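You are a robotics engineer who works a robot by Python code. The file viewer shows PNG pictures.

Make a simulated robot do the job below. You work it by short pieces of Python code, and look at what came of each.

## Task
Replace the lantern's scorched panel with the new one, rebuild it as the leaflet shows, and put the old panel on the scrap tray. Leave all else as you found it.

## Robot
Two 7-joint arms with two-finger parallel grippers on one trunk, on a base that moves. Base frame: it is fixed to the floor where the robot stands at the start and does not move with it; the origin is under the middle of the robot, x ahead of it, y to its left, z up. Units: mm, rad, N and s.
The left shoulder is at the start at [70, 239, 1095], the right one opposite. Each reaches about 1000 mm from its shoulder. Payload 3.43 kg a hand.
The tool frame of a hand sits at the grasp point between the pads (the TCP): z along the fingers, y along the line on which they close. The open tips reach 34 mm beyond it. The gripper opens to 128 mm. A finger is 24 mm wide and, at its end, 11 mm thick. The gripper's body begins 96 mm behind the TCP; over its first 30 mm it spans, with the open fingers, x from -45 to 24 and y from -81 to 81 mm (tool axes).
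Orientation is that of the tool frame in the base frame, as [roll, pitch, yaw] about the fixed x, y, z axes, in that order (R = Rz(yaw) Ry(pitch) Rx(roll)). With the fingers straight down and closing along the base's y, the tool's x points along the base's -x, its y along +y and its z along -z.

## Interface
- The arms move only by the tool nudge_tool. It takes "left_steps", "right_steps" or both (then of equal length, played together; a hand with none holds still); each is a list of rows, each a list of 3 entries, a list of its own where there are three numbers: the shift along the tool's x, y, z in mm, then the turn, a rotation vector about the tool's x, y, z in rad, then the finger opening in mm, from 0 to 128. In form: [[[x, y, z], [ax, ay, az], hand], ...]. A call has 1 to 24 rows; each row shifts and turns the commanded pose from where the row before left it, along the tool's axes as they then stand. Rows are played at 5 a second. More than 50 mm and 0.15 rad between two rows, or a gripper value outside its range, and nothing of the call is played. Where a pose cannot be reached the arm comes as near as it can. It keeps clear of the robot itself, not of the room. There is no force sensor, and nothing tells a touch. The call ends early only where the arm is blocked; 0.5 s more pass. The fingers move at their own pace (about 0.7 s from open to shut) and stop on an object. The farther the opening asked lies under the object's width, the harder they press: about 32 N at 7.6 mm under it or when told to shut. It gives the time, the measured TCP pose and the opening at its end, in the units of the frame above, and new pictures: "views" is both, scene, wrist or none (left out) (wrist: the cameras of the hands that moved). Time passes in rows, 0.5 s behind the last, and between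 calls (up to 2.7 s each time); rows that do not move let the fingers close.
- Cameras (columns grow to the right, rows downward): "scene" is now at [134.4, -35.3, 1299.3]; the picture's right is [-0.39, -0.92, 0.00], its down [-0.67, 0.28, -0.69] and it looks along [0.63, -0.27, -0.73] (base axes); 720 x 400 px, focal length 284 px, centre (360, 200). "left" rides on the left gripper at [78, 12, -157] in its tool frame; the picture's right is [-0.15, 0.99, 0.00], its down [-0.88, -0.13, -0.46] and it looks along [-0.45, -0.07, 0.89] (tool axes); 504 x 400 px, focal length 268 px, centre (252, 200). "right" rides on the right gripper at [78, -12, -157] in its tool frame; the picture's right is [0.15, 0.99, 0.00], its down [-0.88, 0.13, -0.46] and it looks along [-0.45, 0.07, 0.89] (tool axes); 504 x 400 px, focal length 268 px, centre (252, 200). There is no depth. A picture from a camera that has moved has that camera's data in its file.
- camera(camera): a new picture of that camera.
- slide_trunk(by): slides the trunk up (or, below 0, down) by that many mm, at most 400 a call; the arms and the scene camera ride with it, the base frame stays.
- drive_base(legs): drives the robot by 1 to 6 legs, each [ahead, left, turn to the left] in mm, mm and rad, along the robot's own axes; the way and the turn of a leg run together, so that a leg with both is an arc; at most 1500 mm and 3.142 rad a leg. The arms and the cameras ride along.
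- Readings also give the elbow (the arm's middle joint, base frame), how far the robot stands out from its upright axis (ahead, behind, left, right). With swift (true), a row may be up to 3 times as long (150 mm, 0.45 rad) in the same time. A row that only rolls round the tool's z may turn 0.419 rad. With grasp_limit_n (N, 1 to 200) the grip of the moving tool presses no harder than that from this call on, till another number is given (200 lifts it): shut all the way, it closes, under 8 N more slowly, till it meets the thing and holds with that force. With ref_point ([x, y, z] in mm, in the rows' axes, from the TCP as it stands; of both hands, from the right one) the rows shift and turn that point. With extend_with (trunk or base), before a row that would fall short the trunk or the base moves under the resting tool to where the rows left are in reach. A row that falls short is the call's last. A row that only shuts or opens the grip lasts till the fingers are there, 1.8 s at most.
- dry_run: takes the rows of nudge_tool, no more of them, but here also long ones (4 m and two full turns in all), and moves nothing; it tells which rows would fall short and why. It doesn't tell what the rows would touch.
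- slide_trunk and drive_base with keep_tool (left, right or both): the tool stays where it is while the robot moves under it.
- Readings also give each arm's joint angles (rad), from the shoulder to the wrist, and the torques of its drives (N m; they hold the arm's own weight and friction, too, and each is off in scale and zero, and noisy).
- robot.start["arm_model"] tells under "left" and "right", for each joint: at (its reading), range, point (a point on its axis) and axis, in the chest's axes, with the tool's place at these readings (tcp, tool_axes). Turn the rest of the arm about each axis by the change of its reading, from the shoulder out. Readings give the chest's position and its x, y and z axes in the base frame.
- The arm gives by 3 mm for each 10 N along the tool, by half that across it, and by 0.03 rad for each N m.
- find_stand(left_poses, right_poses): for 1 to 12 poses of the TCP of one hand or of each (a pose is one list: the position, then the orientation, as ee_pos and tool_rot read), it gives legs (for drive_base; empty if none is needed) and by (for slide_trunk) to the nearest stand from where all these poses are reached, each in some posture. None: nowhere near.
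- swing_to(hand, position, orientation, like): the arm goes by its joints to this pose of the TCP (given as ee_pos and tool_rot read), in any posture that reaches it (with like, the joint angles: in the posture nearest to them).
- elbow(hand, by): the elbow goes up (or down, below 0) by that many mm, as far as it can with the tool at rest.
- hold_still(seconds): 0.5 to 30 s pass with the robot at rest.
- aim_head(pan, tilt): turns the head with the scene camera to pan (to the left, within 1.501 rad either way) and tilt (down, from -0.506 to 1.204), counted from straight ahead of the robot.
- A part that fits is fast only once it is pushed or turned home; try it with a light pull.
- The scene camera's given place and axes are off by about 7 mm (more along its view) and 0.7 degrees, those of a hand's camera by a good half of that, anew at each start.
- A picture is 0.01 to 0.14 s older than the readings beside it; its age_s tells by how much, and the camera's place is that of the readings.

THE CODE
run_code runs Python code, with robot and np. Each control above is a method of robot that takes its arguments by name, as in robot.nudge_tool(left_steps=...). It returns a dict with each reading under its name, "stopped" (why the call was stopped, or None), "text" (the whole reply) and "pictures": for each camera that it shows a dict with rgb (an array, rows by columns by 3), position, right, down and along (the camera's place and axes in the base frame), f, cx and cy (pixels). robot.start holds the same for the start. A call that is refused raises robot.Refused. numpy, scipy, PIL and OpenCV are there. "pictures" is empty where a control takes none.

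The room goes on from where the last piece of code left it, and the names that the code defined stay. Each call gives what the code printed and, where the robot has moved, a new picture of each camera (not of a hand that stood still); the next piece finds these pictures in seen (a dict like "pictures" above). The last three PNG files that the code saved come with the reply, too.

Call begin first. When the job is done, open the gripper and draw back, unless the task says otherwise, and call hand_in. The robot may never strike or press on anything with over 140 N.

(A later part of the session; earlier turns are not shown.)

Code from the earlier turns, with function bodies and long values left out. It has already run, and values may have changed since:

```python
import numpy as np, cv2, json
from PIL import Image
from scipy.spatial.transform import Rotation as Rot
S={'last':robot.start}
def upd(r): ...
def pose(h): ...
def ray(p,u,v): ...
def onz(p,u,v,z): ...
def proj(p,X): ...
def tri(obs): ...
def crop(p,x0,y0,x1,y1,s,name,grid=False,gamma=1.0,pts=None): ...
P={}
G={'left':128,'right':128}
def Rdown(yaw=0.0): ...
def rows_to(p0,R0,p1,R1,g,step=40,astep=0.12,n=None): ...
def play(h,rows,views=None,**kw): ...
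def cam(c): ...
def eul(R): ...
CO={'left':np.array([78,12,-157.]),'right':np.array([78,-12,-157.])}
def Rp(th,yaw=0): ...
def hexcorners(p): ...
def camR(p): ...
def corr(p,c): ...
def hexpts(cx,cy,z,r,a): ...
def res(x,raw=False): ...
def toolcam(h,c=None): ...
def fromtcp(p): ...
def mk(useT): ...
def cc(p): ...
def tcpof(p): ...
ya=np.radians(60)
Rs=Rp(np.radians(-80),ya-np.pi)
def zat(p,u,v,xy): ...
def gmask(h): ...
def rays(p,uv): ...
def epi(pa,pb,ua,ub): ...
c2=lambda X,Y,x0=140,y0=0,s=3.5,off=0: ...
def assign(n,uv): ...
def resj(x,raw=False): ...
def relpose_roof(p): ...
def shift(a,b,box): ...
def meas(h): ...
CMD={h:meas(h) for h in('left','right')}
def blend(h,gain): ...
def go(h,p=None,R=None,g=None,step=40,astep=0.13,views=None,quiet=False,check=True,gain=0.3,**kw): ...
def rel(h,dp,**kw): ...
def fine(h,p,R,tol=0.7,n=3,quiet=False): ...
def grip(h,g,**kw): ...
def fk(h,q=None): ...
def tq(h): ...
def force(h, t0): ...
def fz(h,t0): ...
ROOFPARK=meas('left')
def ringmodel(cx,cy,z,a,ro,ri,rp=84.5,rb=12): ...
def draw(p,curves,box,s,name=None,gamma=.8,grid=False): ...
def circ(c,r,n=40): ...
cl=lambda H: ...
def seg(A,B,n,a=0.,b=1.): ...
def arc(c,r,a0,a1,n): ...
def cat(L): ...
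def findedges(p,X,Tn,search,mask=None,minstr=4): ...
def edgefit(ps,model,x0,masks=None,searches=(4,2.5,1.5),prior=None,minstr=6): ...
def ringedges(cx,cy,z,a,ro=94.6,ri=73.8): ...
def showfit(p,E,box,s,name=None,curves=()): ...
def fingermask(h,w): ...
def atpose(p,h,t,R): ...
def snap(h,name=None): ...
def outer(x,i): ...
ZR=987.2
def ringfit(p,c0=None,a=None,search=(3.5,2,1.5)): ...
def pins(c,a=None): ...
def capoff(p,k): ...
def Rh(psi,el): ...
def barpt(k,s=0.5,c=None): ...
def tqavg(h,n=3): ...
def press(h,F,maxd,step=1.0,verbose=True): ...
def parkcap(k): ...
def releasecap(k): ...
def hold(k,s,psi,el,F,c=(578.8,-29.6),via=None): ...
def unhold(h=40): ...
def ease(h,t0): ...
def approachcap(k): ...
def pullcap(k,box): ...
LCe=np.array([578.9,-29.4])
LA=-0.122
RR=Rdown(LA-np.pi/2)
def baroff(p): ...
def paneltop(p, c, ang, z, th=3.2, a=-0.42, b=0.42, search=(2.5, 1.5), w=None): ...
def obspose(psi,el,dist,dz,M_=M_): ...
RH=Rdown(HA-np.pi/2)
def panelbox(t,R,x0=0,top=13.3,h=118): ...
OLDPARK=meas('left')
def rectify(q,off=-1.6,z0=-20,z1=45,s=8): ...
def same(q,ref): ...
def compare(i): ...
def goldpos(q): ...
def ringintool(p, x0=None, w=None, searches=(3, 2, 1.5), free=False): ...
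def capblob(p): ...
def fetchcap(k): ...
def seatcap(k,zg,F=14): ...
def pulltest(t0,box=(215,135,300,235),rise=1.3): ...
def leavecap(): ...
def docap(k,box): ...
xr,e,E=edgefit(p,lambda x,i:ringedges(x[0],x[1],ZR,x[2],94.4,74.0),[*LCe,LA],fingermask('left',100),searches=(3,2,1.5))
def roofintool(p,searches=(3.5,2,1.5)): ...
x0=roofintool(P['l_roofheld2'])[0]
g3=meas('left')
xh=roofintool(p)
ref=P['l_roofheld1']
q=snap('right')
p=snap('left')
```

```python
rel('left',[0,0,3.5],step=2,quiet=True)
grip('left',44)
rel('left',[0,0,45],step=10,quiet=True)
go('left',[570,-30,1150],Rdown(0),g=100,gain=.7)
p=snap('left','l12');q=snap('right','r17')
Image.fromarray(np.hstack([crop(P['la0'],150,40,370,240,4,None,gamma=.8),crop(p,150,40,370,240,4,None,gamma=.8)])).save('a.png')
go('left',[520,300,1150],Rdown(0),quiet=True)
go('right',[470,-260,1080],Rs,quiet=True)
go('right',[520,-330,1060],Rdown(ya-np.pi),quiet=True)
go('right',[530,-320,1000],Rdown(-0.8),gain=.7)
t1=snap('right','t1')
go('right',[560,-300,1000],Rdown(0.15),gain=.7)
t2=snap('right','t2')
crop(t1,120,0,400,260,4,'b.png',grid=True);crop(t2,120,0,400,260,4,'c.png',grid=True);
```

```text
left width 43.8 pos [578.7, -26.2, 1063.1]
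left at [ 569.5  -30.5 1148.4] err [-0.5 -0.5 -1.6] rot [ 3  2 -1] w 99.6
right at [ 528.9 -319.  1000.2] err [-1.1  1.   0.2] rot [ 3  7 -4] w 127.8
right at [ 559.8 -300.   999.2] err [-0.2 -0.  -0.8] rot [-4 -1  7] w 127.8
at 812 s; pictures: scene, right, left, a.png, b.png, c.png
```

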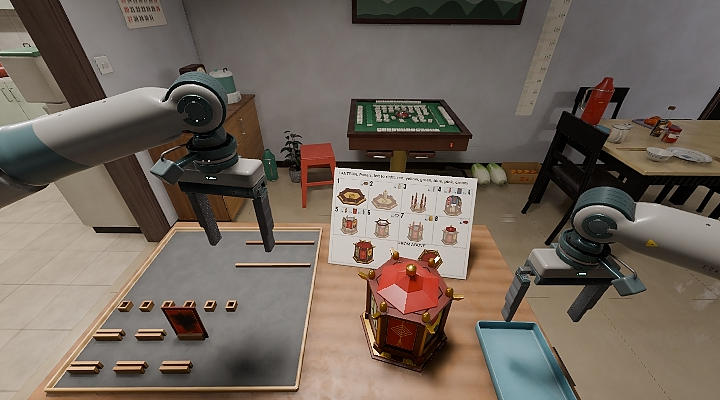

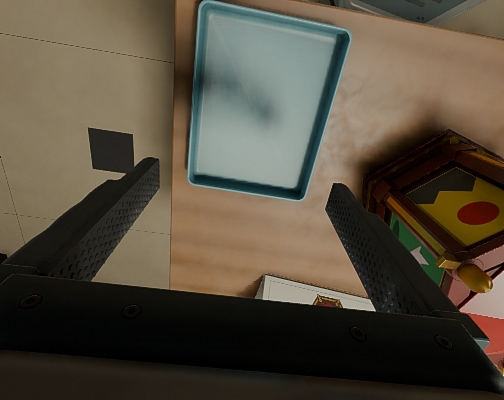

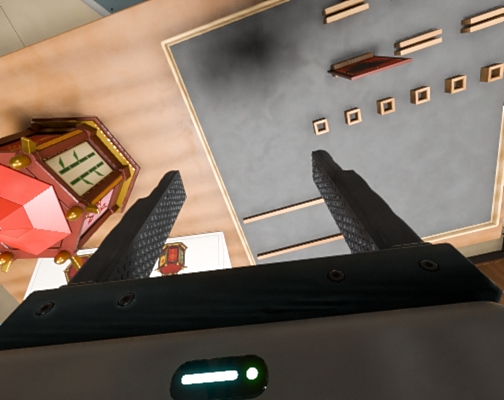

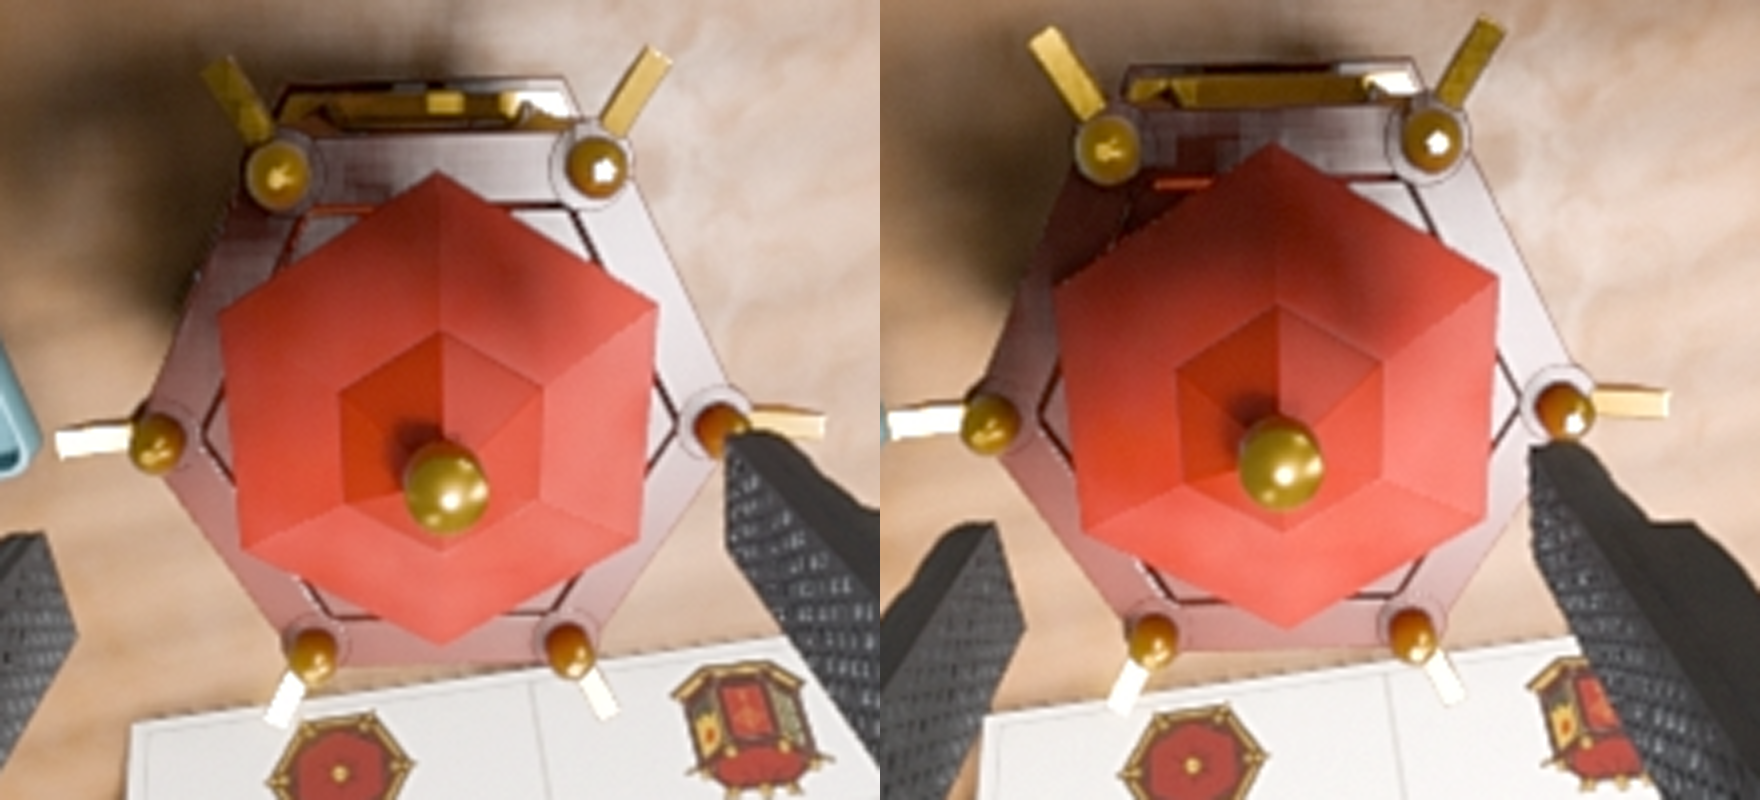

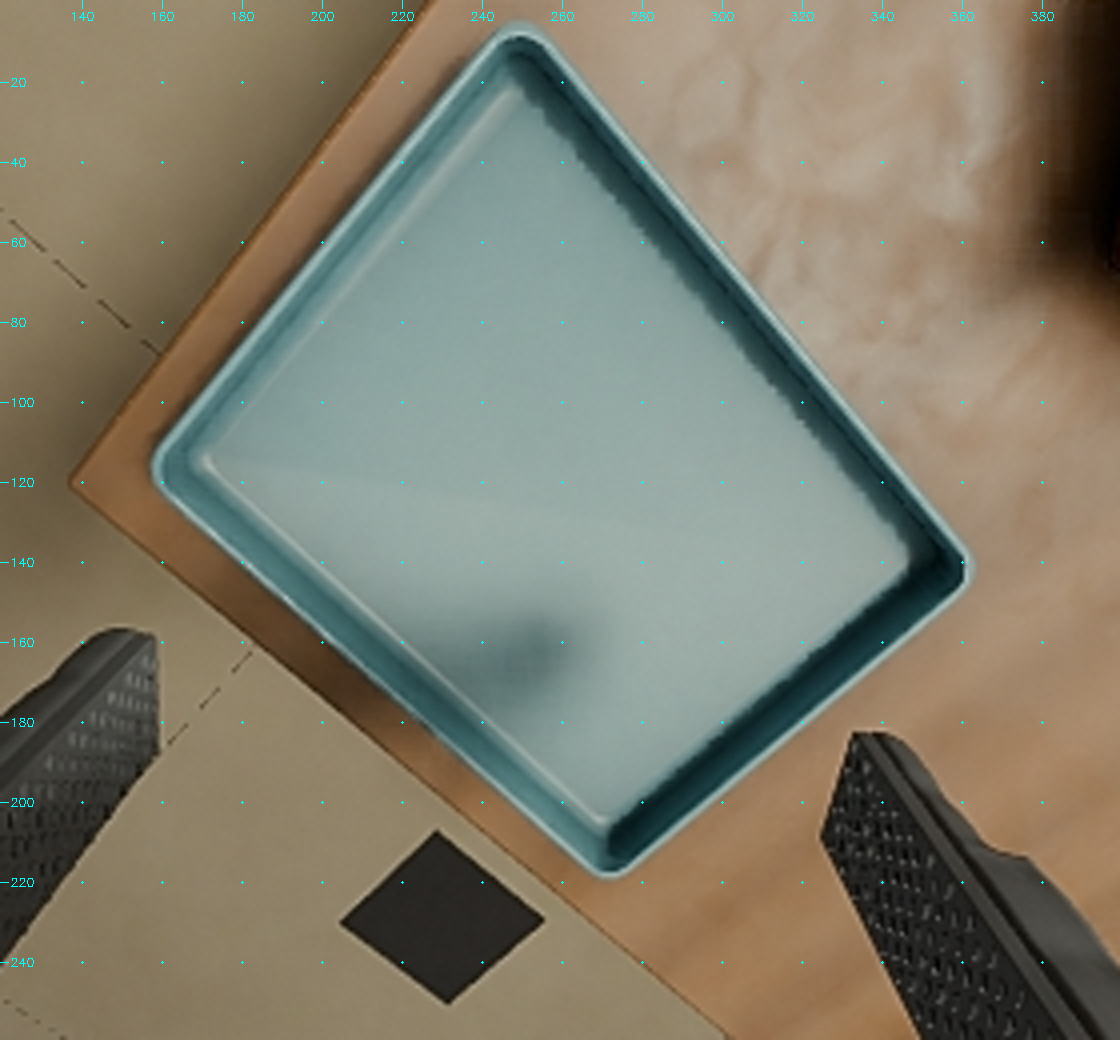

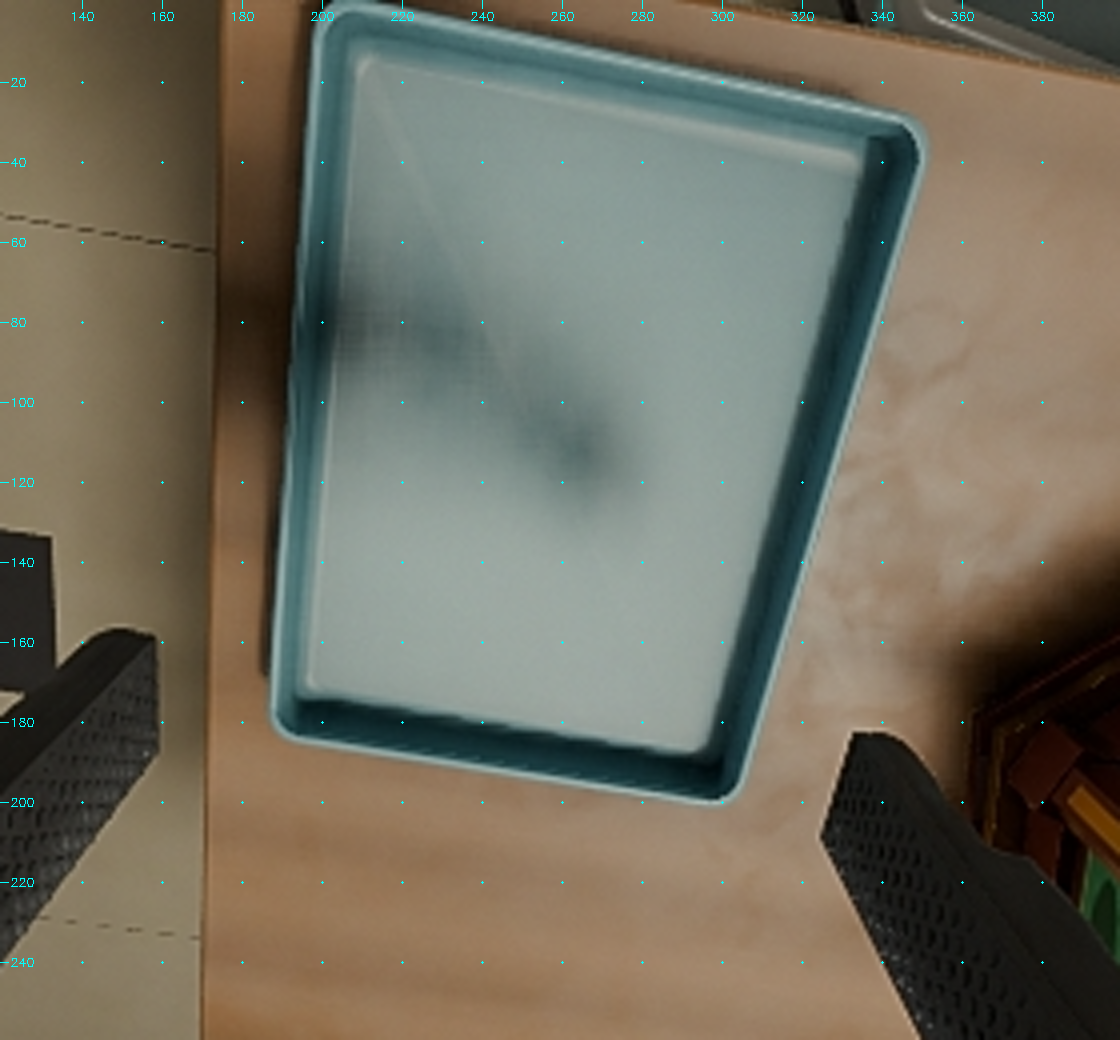

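```python
cs=[tri([(t1,*a),(t2,*b)]) for a,b in(((249.5,4.5),(349,30.5)),((157,116.5),(200,2)),((271.5,219.5),(189,183)),((363,141.5),(303,199.5)))]
for c in cs:print(c)
C4=np.array([c[0] for c in cs]);c0=C4.mean(0)
def trayrim(x,i):
    u=np.array([np.cos(x[3]),np.sin(x[3]),0]);v=np.array([-u[1],u[0],0]);c=x[:3]
    Q=[c+a*u*x[4]/2+b*v*x[5]/2 for a,b in((-1,-1),(1,-1),(1,1),(-1,1))]
    return cat([seg(Q[j],Q[(j+1)%4],20,.12,.88) for j in range(4)])
xt,e,E=edgefit([t1,t2],trayrim,[*c0,0.15,195,140],[fingermask('right',128)]*2,searches=(3,2,1.5));print(xt,e)
go('right',[520,-330,1120],Rdown(0),quiet=True)
go('right',[330,-680,1120],Rdown(-0.5))
TA=xt[3];tu=np.array([np.cos(TA),np.sin(TA),0]);tv=np.array([-tu[1],tu[0],0])
TH=np.radians(42)
RL=Rot.from_rotvec(-tv*(np.pi/2-TH)).as_matrix()@Rdown(TA-np.pi/2)
FAR=np.r_[xt[:2],827]+tu*68
TL=FAR-RL@[1,0,131.3];print(RL,TL)
p0,R0=CMD['left']
W1=np.array([440,250,1200.]);W2=np.array([440,-300,1200.]);W3=TL+[0,0,120]
rows=rows_to(p0,R0,W1,RR,0,n=4)+rows_to(W1,RR,W2,RR,0,n=6)+rows_to(W2,RR,W3,RL,0,n=6)+rows_to(W3,RL,TL,RL,0,n=3)
print(robot.dry_run(left_steps=rows)['text'])
```

```text
(array([ 422.336, -234.25 ,  827.961]), [array([-0.5, -0.5]), array([-0.2,  0.8])])
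(array([ 442.695, -385.039,  830.553]), [array([0.9, 0.7]), array([ 0. , -1.5])])
(array([ 625.397, -355.083,  852.449]), [array([0.3, 0.4]), array([ 0.1, -0.5])])
(array([ 608.751, -211.767,  844.884]), [array([0.1, 0.1]), array([ 0. , -0.1])])
[ 528.403 -293.868  822.967    0.151  204.175  144.693] 0.4593696122165274
right at [ 329.2 -680.  1117.7] err [-0.8 -0.  -2.3] rot [ 0 -2  0] w 127.8
[[-0.15   0.662  0.735]
 [ 0.989  0.1    0.111]
 [-0.     0.743 -0.669]] [ 499.312 -299.291  914.857]
left hand would fall short: row 12, 13, 14, 15, 16, 17, 18, 19 (row 12: joint 2 at its end (1 is at the shoulder); short by 10.0 mm and 0.052 rad; no clear posture reaches the last pose from here; it does with the base -71.0 mm ahead and -71.0 to the left; it does with the tool turned by [-0.175, -0.035, -0.192] rad about the base axes; with extend_with the robot looks for a place from which the rows are in reach)
at 817 s; pictures: scene, right
```

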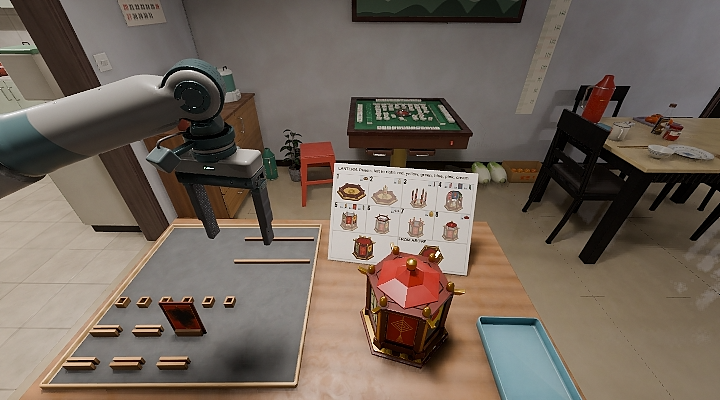

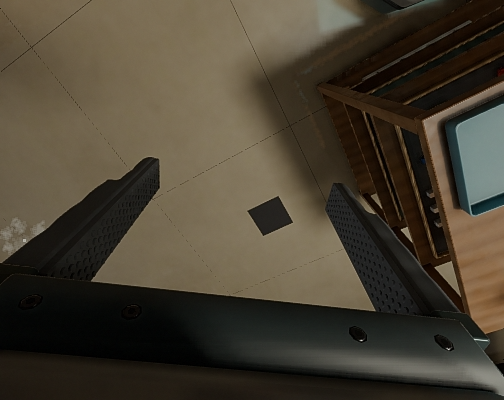

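```python
vs=[t1,t2,P['r0'],P['ra6'],P['l11'],P['ra5']]
for z0 in(846,):
    C4=np.array([onz(t2,*b,z0) for b in((349,30.5),(200,2),(189,183),(303,199.5))]);c0=C4.mean(0)
    xt,e,E=edgefit(vs,trayrim,[*c0,0.15,190,140],[fingermask(v['hand'],v.get('w',128)) for v in vs],searches=(4,3,2,1.5));print(xt,e)
Image.fromarray(np.hstack([showfit(vs[i],E[i],b,3) for i,b in((0,(140,0,380,230)),(3,(140,0,380,230)))])).save('a.png')
r=upd(robot.aim_head(pan=-1.45,tilt=1.0));Image.fromarray(r['pictures']['scene']['rgb']).save('b.png')
r=upd(robot.aim_head(pan=0.0,tilt=0.75))
```

```text
[ 525.696 -297.875  846.107    0.128  187.977  148.684] 0.35074603350239164
at 821 s; pictures: scene, a.png, b.png
```

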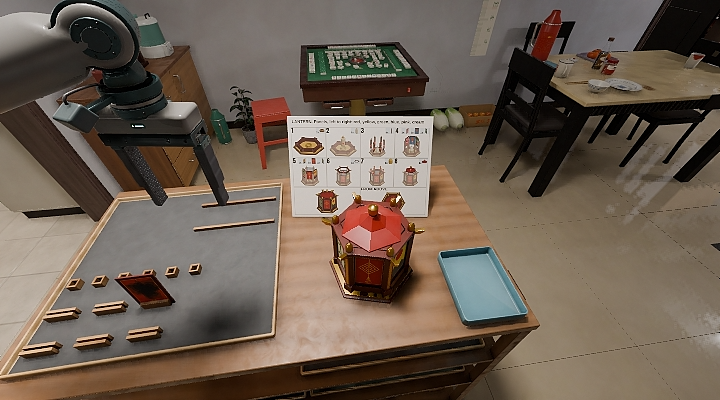

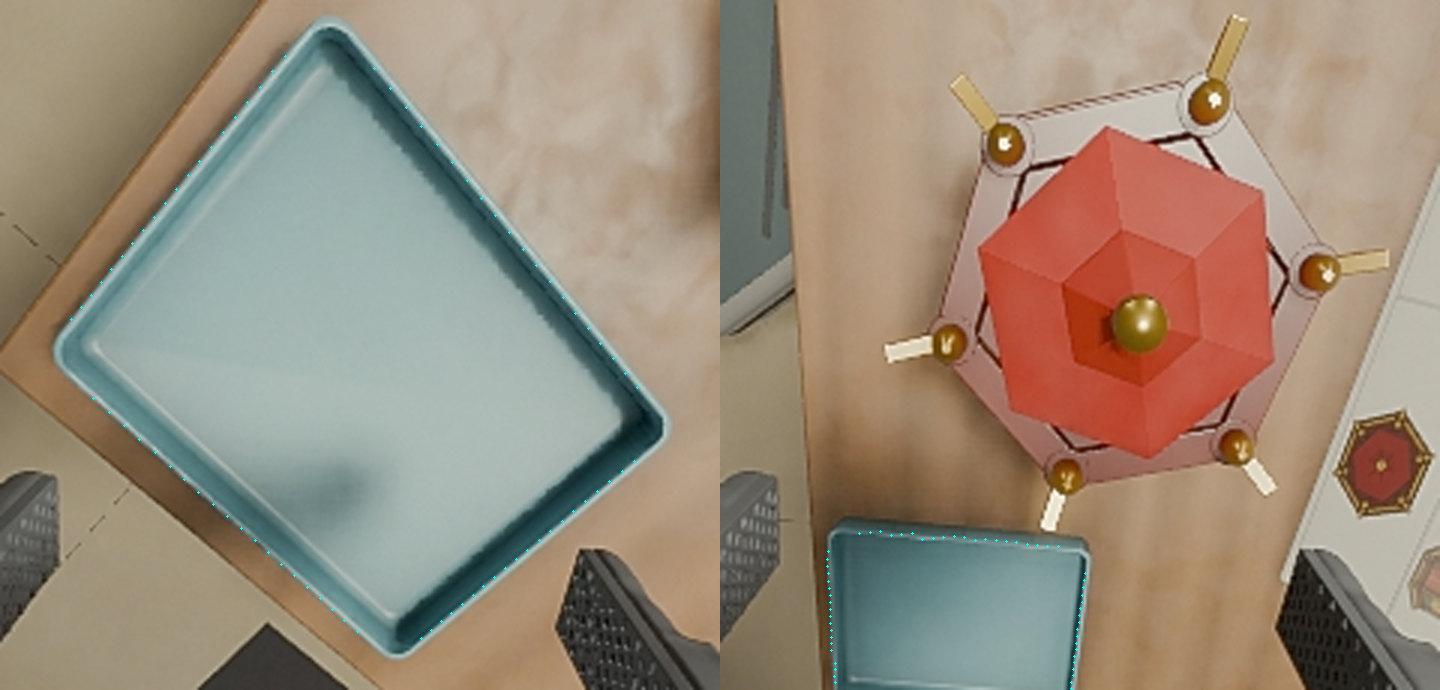

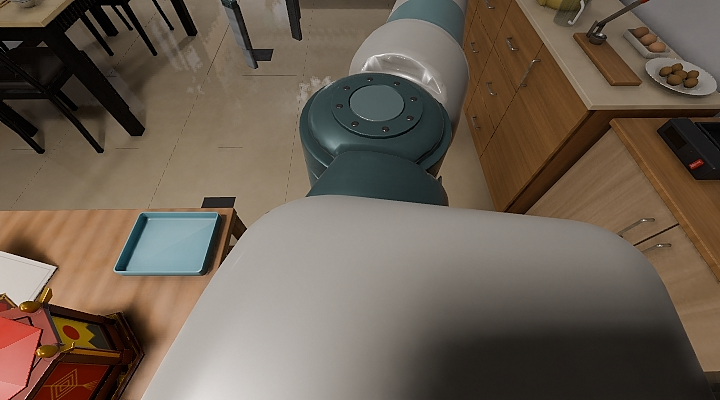

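```python
r=upd(robot.aim_head(pan=-1.45,tilt=1.0));ps=r['pictures']['scene']
for nm,uv,z in (('floor corner',(497,210),0),('floor far',(481,160),0),('top corner',(587,108),850),('top2',(612,120),800),('top far',(520,3),850)):print(nm,onz(ps,*uv,z))
print(r['stands out'],r['right_elbow'],r['robot x, y, heading'])
r=upd(robot.aim_head(pan=0.0,tilt=0.75))
TA=xt[3];tu=np.array([np.cos(TA),np.sin(TA),0]);tv=np.array([-tu[1],tu[0],0])
RL=Rot.from_rotvec(-tv*(np.pi/2-TH)).as_matrix()@Rdown(TA-np.pi/2)
FAR=np.r_[xt[:2],827]+tu*64
TL=FAR-RL@[1,0,131.3];print(TL)
p0,R0=CMD['left']
for sh in([0,180,0],[0,240,0]):
    W1=np.array([480,250,1200.]);W2=np.array([480,-300,1200.])+sh;W3=TL+[0,0,120]+sh
    rows=rows_to(p0,R0,W1,RR,0,n=4)+rows_to(W1,RR,W2,RR,0,n=6)+rows_to(W2,RR,W3,RL,0,n=6)+rows_to(W3,RL,TL+sh,RL,0,n=3)
    print(sh,robot.dry_run(left_steps=rows)['text'])
```

```text
floor corner [ -648.492 -1030.601     0.   ]
floor far [ -596.348 -1415.967     0.   ]
top corner [-573.04  -896.127  850.   ]
top2 [-690.201 -911.053  800.   ]
top far [ -491.379 -1610.455   850.   ]
[574.0, 299.0, 649.0, 758.0] [-3.3, -664.7, 1272.1] [-1.2, 5.0, 0.002]
[ 492.525 -303.166  914.857]
[0, 180, 0] every row is in reach
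[0, 240, 0] every row is in reach
at 824 s; pictures: scene
```

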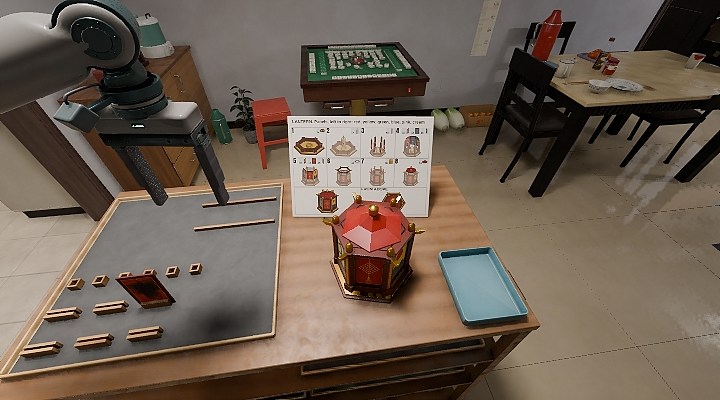

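```python
go('left',[*OLDPARK[0][:2],1080],RH,g=36,gain=.5,quiet=True)
go('left',[*OLDPARK[0][:2],1010],RH,step=25,gain=.7,quiet=True)
go('left',[*OLDPARK[0][:2],958.5],RH,step=10,gain=.7)
p=snap('left');a=draw(p,panelbox(p['tcp'],p['R'],1.0),(205,90,285,230),6,'a.png',grid=10)
grip('left',0,grasp_limit_n=25)
assert 1<S['last']['left_gripper_width']<4
rel('left',[0,0,30],step=5,quiet=True)
go('left',[*OLDPARK[0][:2],1210],RH,step=30,quiet=True)
go('left',[470,250,1210],RR,step=30)
r=upd(robot.drive_base(legs=[[0,-210,0]]));print(r['robot x, y, heading'],r['left_ee_pos'],r['right_ee_pos'])
for h in('left','right'):blend(h,1.0)
p=snap('left');print(CMD['left'][0])
x,e,E=edgefit(p,lambda x,i:ringedges(x[0],x[1],ZR,x[2],94.4,74.0),[*LCe,LA],fingermask('left',2),searches=(4,3,2));print('ring',x,e)
showfit(p,E[0],(220,60,440,260),4,'b.png',[circ(c,11.5) for c in pins(LCe)]);
```

```text
left at [467.8 476.3 958.8] err [-0.4  0.6  0.3] rot [3 0 0] w 35.9
left width 2.3 pos [468.8, 476.2, 957.8]
left at [ 470.1  250.9 1212.1] err [0.1 0.9 2.1] rot [-9 -1  7] w 2.2
[1.9, -208.4, -0.002] [471.7, 40.6, 1211.4] [328.7, -888.4, 1117.5]
[ 470.555   40.351 1212.053]
ring [577.811 -29.43   -0.111] 0.4385391275838286
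at 840 s; pictures: scene, right, left, a.png, b.png
```

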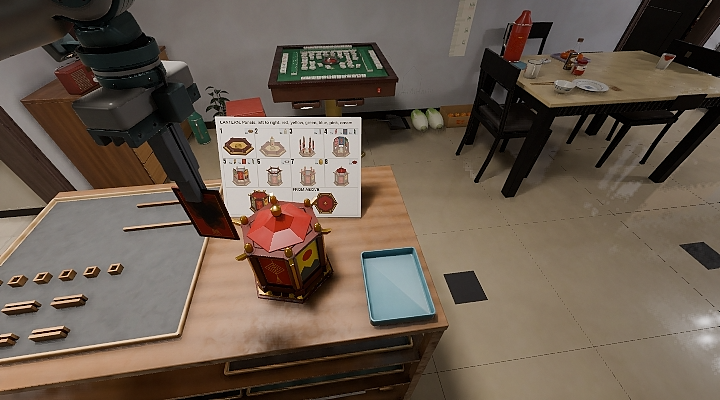

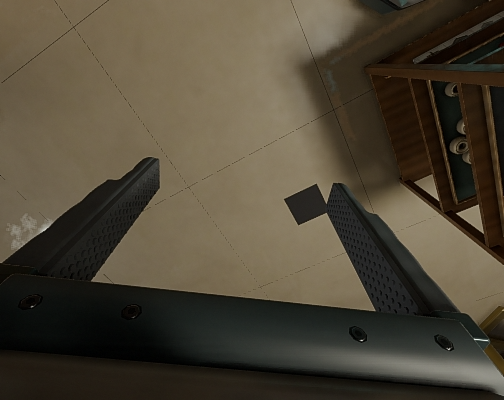

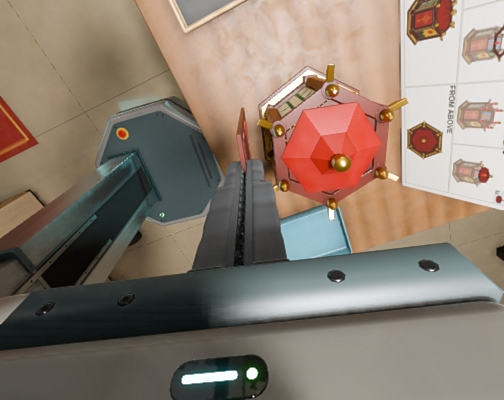

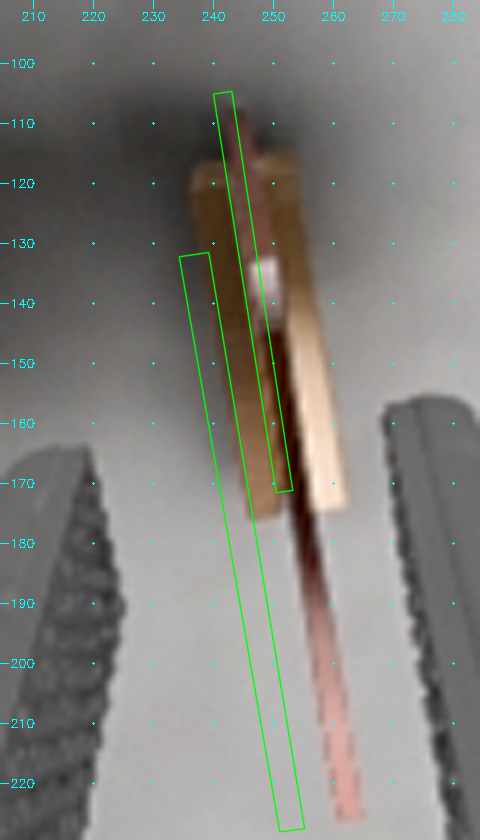

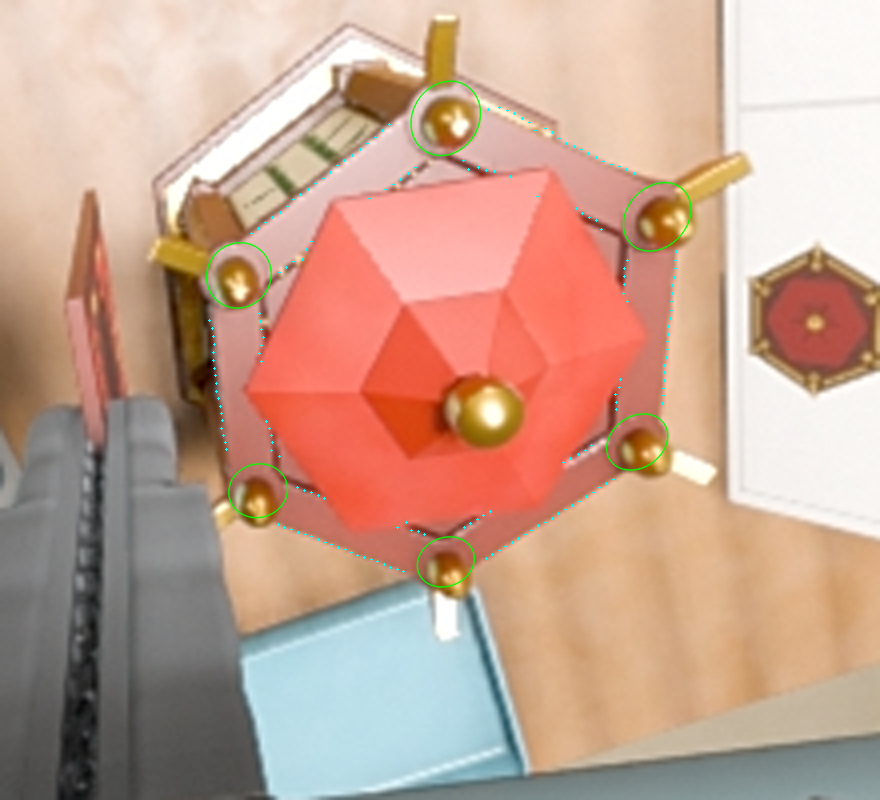

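```python
go('left',[470,-300,1210],RR,step=30)
go('left',TL+[0,0,130],RL,step=20,astep=0.08,gain=.7);print(S['last']['left_elbow'],S['last']['left_joint angles'])
go('left',TL+[0,0,40],RL,step=15,gain=.7);print(S['last']['left_elbow'],S['last']['left_joint angles'])
p=snap('left')
u_=tu;v_=tv;Q=[np.r_[xt[:3]]+a*u_*xt[4]/2+b*v_*xt[5]/2 for a,b in((-1,-1),(1,-1),(1,1),(-1,1),(-1,-1))]
draw(p,[np.array(Q)]+panelbox(p['tcp'],p['R'],1.0),(100,0,400,280),3.5,'a.png');
```

```text
left at [ 471.2 -300.8 1210.7] err [ 1.2 -0.8  0.7] rot [ 1  1 -3] w 2.2
left at [ 492.1 -303.1 1044.8] err [-0.4  0.  -0.1] rot [ 0  3 -2] w 2.2
[474.0, -74.0, 1370.7] [1.854, -0.173, -1.969, 2.136, 1.033, -1.7, 0.922]
left at [ 494.4 -302.3  953.2] err [ 1.9  0.9 -1.7] rot [ 0  4 -2] w 2.2
[480.7, -92.4, 1303.5] [1.684, -0.227, -2.142, 2.054, 0.867, -1.676, 0.991]
at 848 s; pictures: scene, left, a.png
```

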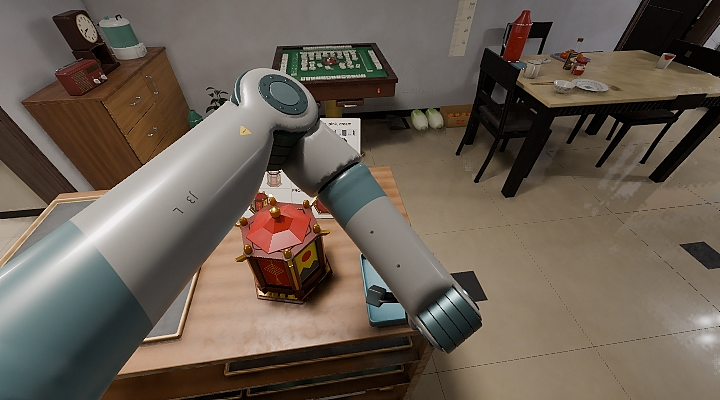

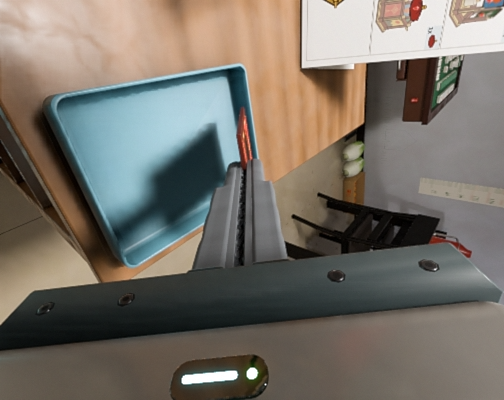

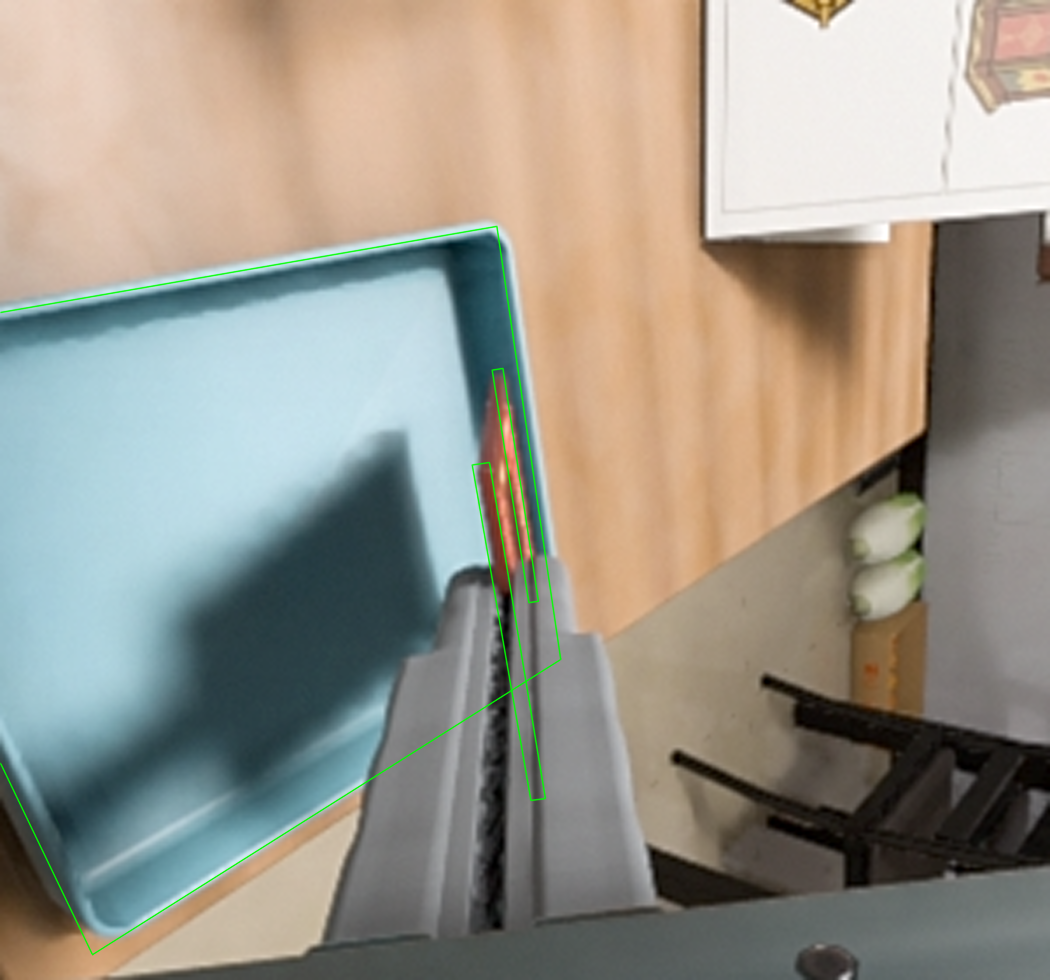

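```python
go('left',TL+[0,0,9],RL,step=8,gain=.8)
t0,f=press('left',2.0,16)
rel('left',[0,0,0.7],quiet=True)
ims=[]
for g in(14,30,50,70,90,108,120):
    G['left']=g;upd(robot.nudge_tool(left_steps=[[[0,0,0],[0,0,0],float(g)]]))
    if g in(14,50,90,120):ims.append(crop(snap('left'),60,40,340,260,2.8,None))
Image.fromarray(np.vstack([np.hstack(ims[:2]),np.hstack(ims[2:])])).save('a.png')
print(pose('left')[0])
```

```text
left at [ 490.8 -303.   924. ] err [-1.7  0.1  0.2] rot [ 2 -3 -2] w 2.2
[(923.0, 922.8, -0.1), (922.0, 921.6, 0.1), (921.0, 920.8, 0.2), (920.0, 919.3, 0.4), (919.0, 919.4, 0.3), (918.0, 917.1, -0.1), (917.0, 917.0, -0.0), (916.0, 915.8, 0.1), (915.0, 915.7, 0.1), (914.0, 914.5, -0.2), (913.0, 914.0, -0.1), (912.0, 912.6, 1.4), (911.0, 912.3, 2.6)] [-0.26   0.051  2.774]
[ 493.4 -302.5  912.3]
at 860 s; pictures: scene, left, a.png
```

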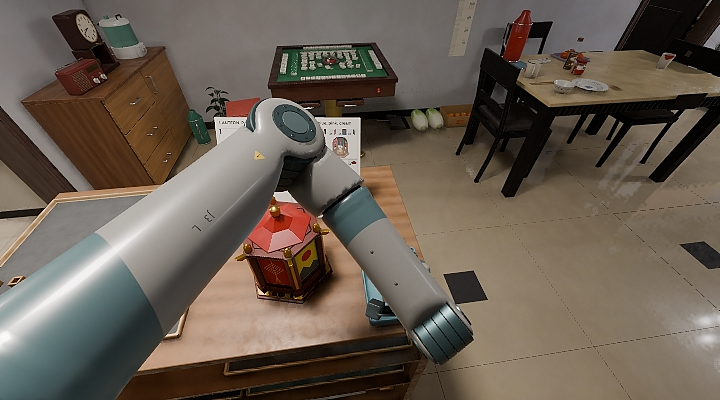

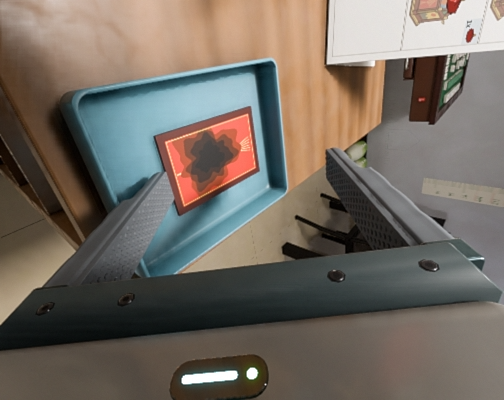

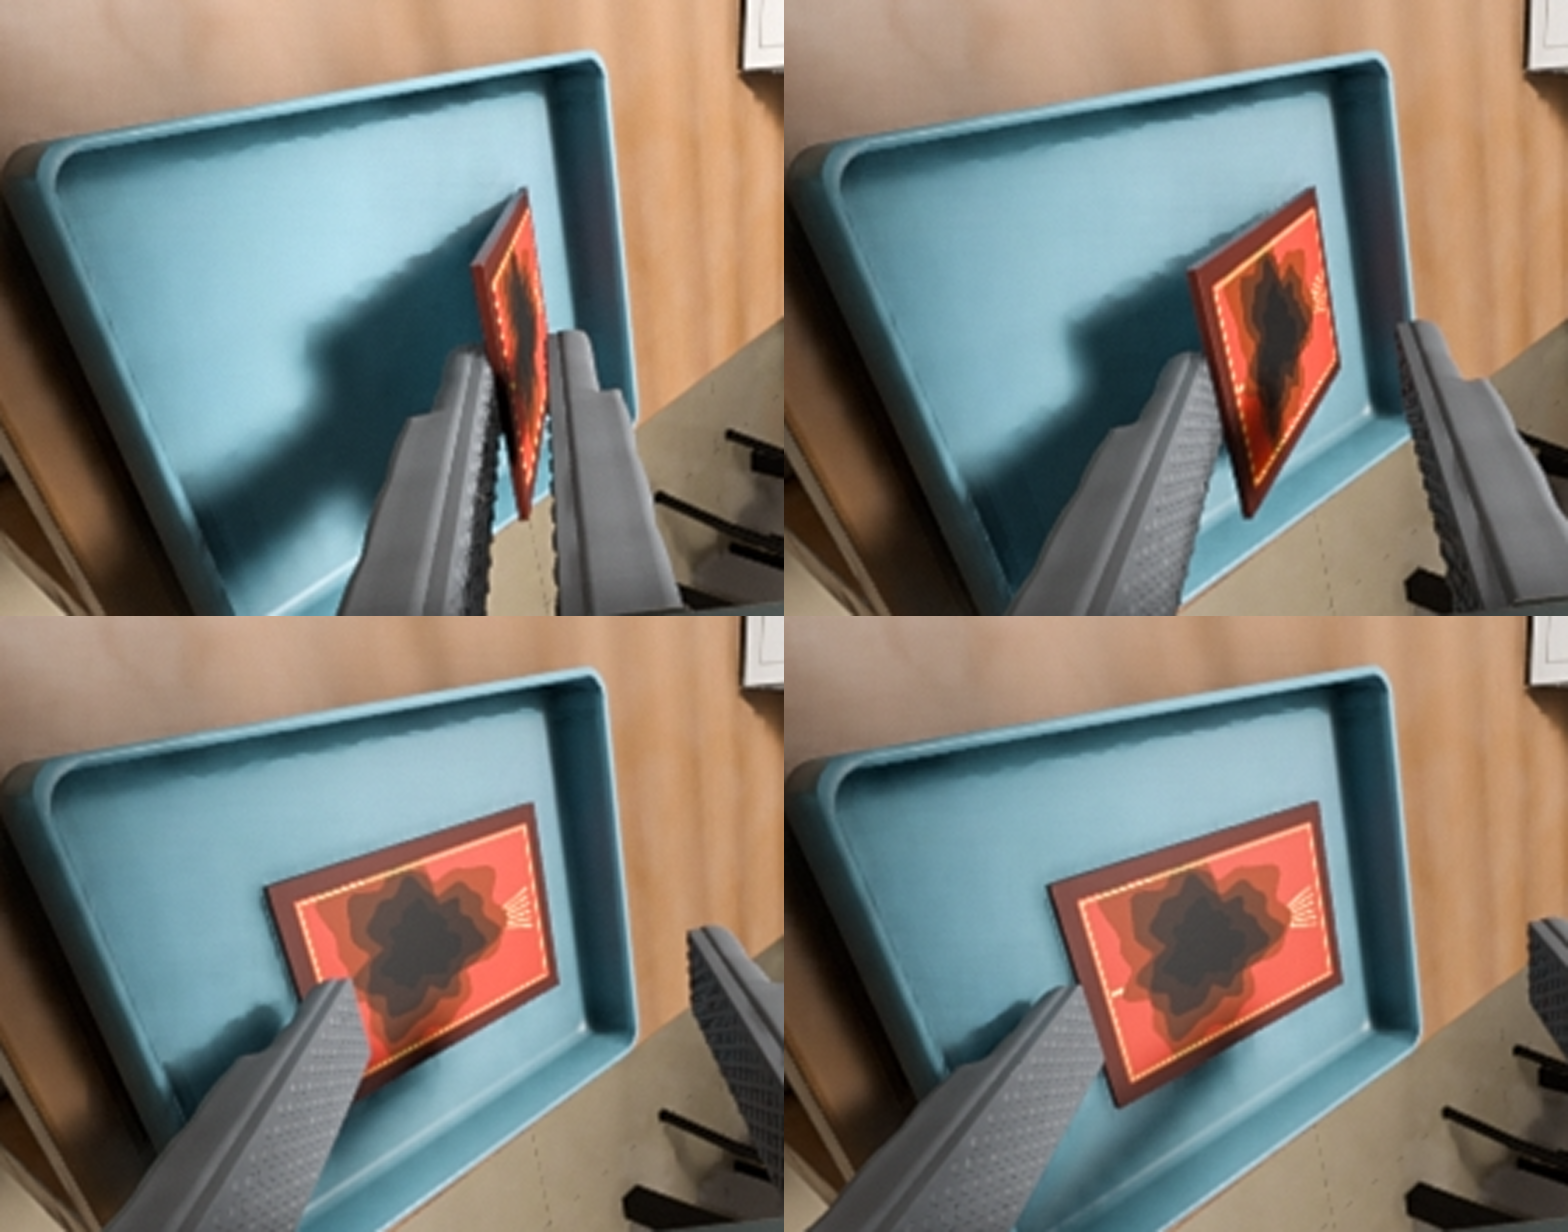

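```python
rel('left',[0,0,130],step=15,gain=.5)
go('left',[470,-300,1210],RR,step=20,astep=0.08,g=128)
go('left',[440,0,1210],Rdown(0),step=30)
Rv=Rp(np.radians(30),LA)
Cv=np.array([300,5,1120.]);Tv=Cv-Rv@CO['left'];print(Tv)
try:
    go('left',Tv,Rv,step=20,astep=0.08)
    p=snap('left','lf');crop(p['rgb'][::-1,::-1],140,130,380,400,4,'a.png',gamma=.8)
except RuntimeError as e:print(e)
go('left',[400,300,1210],Rdown(0),step=30)
r=upd(robot.aim_head(pan=0.25,tilt=0.8));pf=r['pictures']['scene']
crop(pf,0,60,600,380,2.8,'b.png',gamma=.85)
u,v=proj(pf,[*LCe,940]).astype(int);crop(pf,u-80,v-90,u+80,v+80,6,'c.png',gamma=.7);
```

```text
left at [ 492.1 -304.4 1041.5] err [ 1.  -1.4 -0.2] rot [-3  2 -2] w 120.3
left at [ 470.4 -299.  1209.5] err [ 0.4  1.  -0.5] rot [-3 -1  6] w 128.0
left at [ 440.2    0.  1209.7] err [ 0.2  0.  -0.3] rot [ 1 -5  7] w 128.0
[ 443.504  -24.685 1023.034]
left hand would fall short: row 6, 7, 8, 9, 10 (row 6: joint 4 at its end (1 is at the shoulder); short by 8.0 mm and 0.035 rad; the last pose is in reach with the trunk moved by 150.0 mm; with extend_with the robot looks for a place from which the rows are in reach)
left at [ 399.4  300.8 1211.1] err [-0.6  0.8  1.1] rot [-1 -3 -3] w 128.0
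at 873 s; pictures: scene, left, b.png, c.png
```

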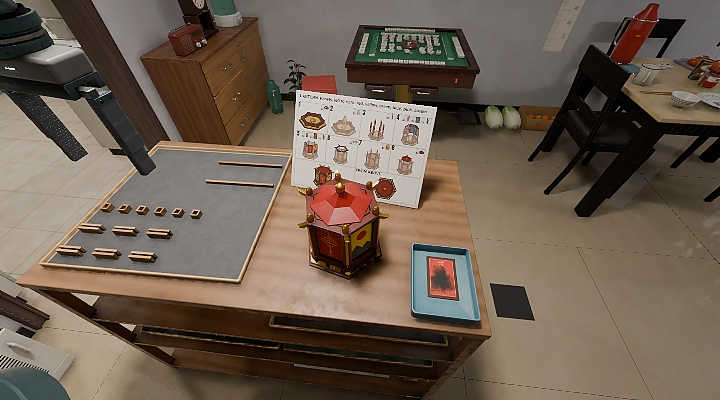

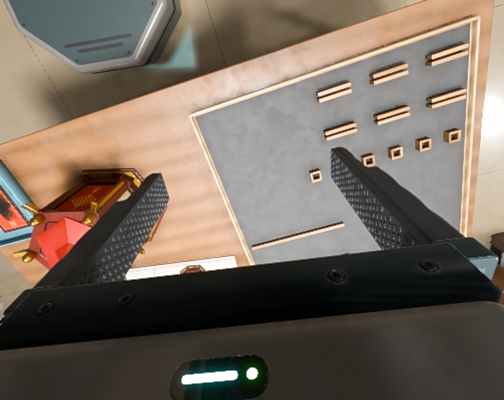

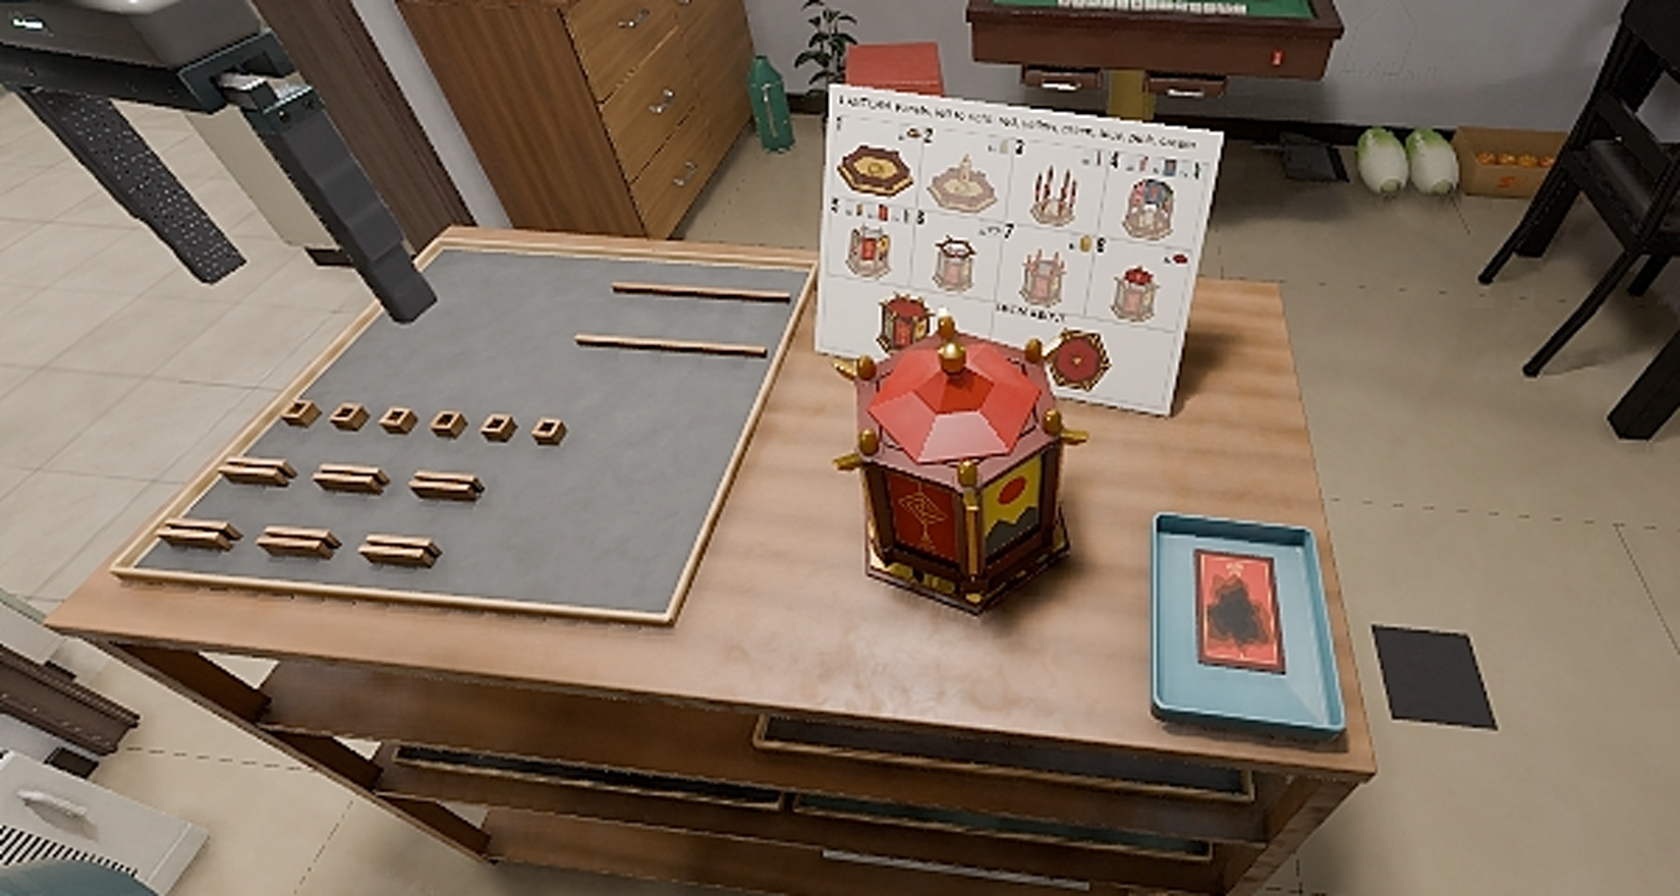

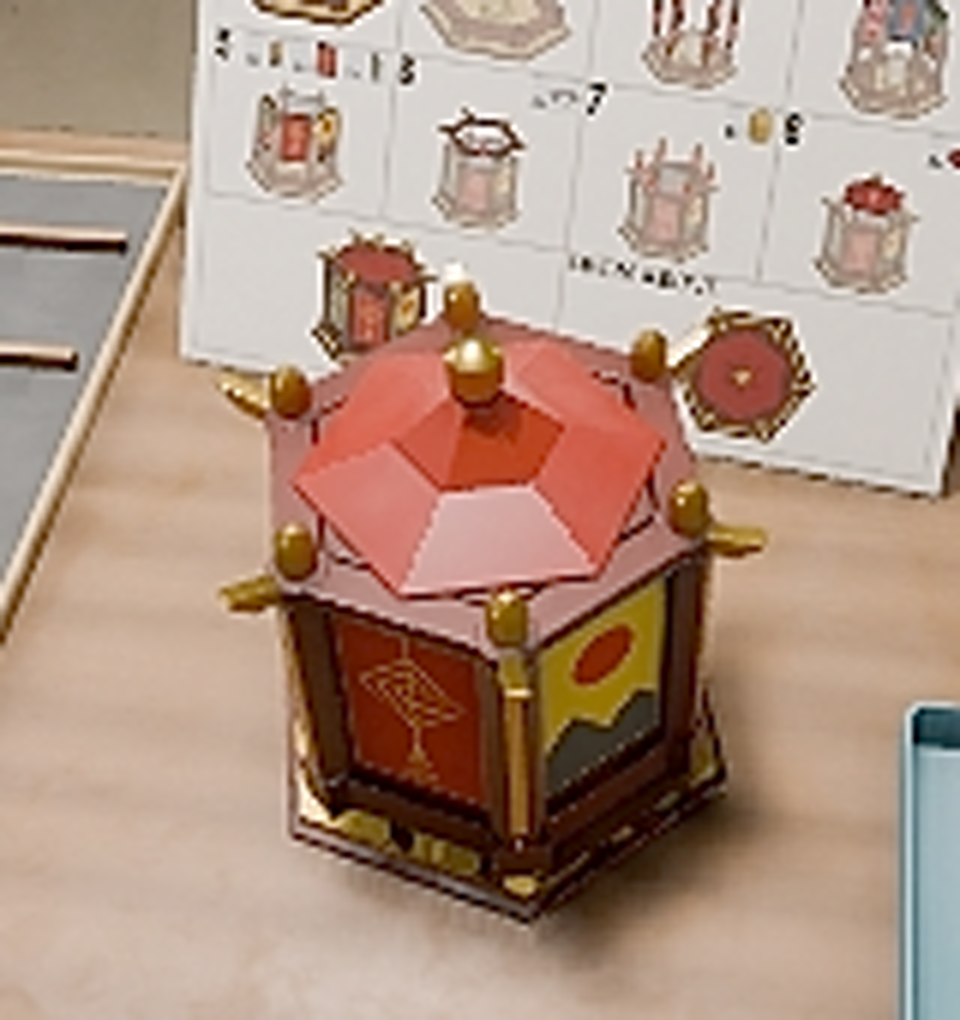

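Request:
hand_in()

```text
Handed in.
```

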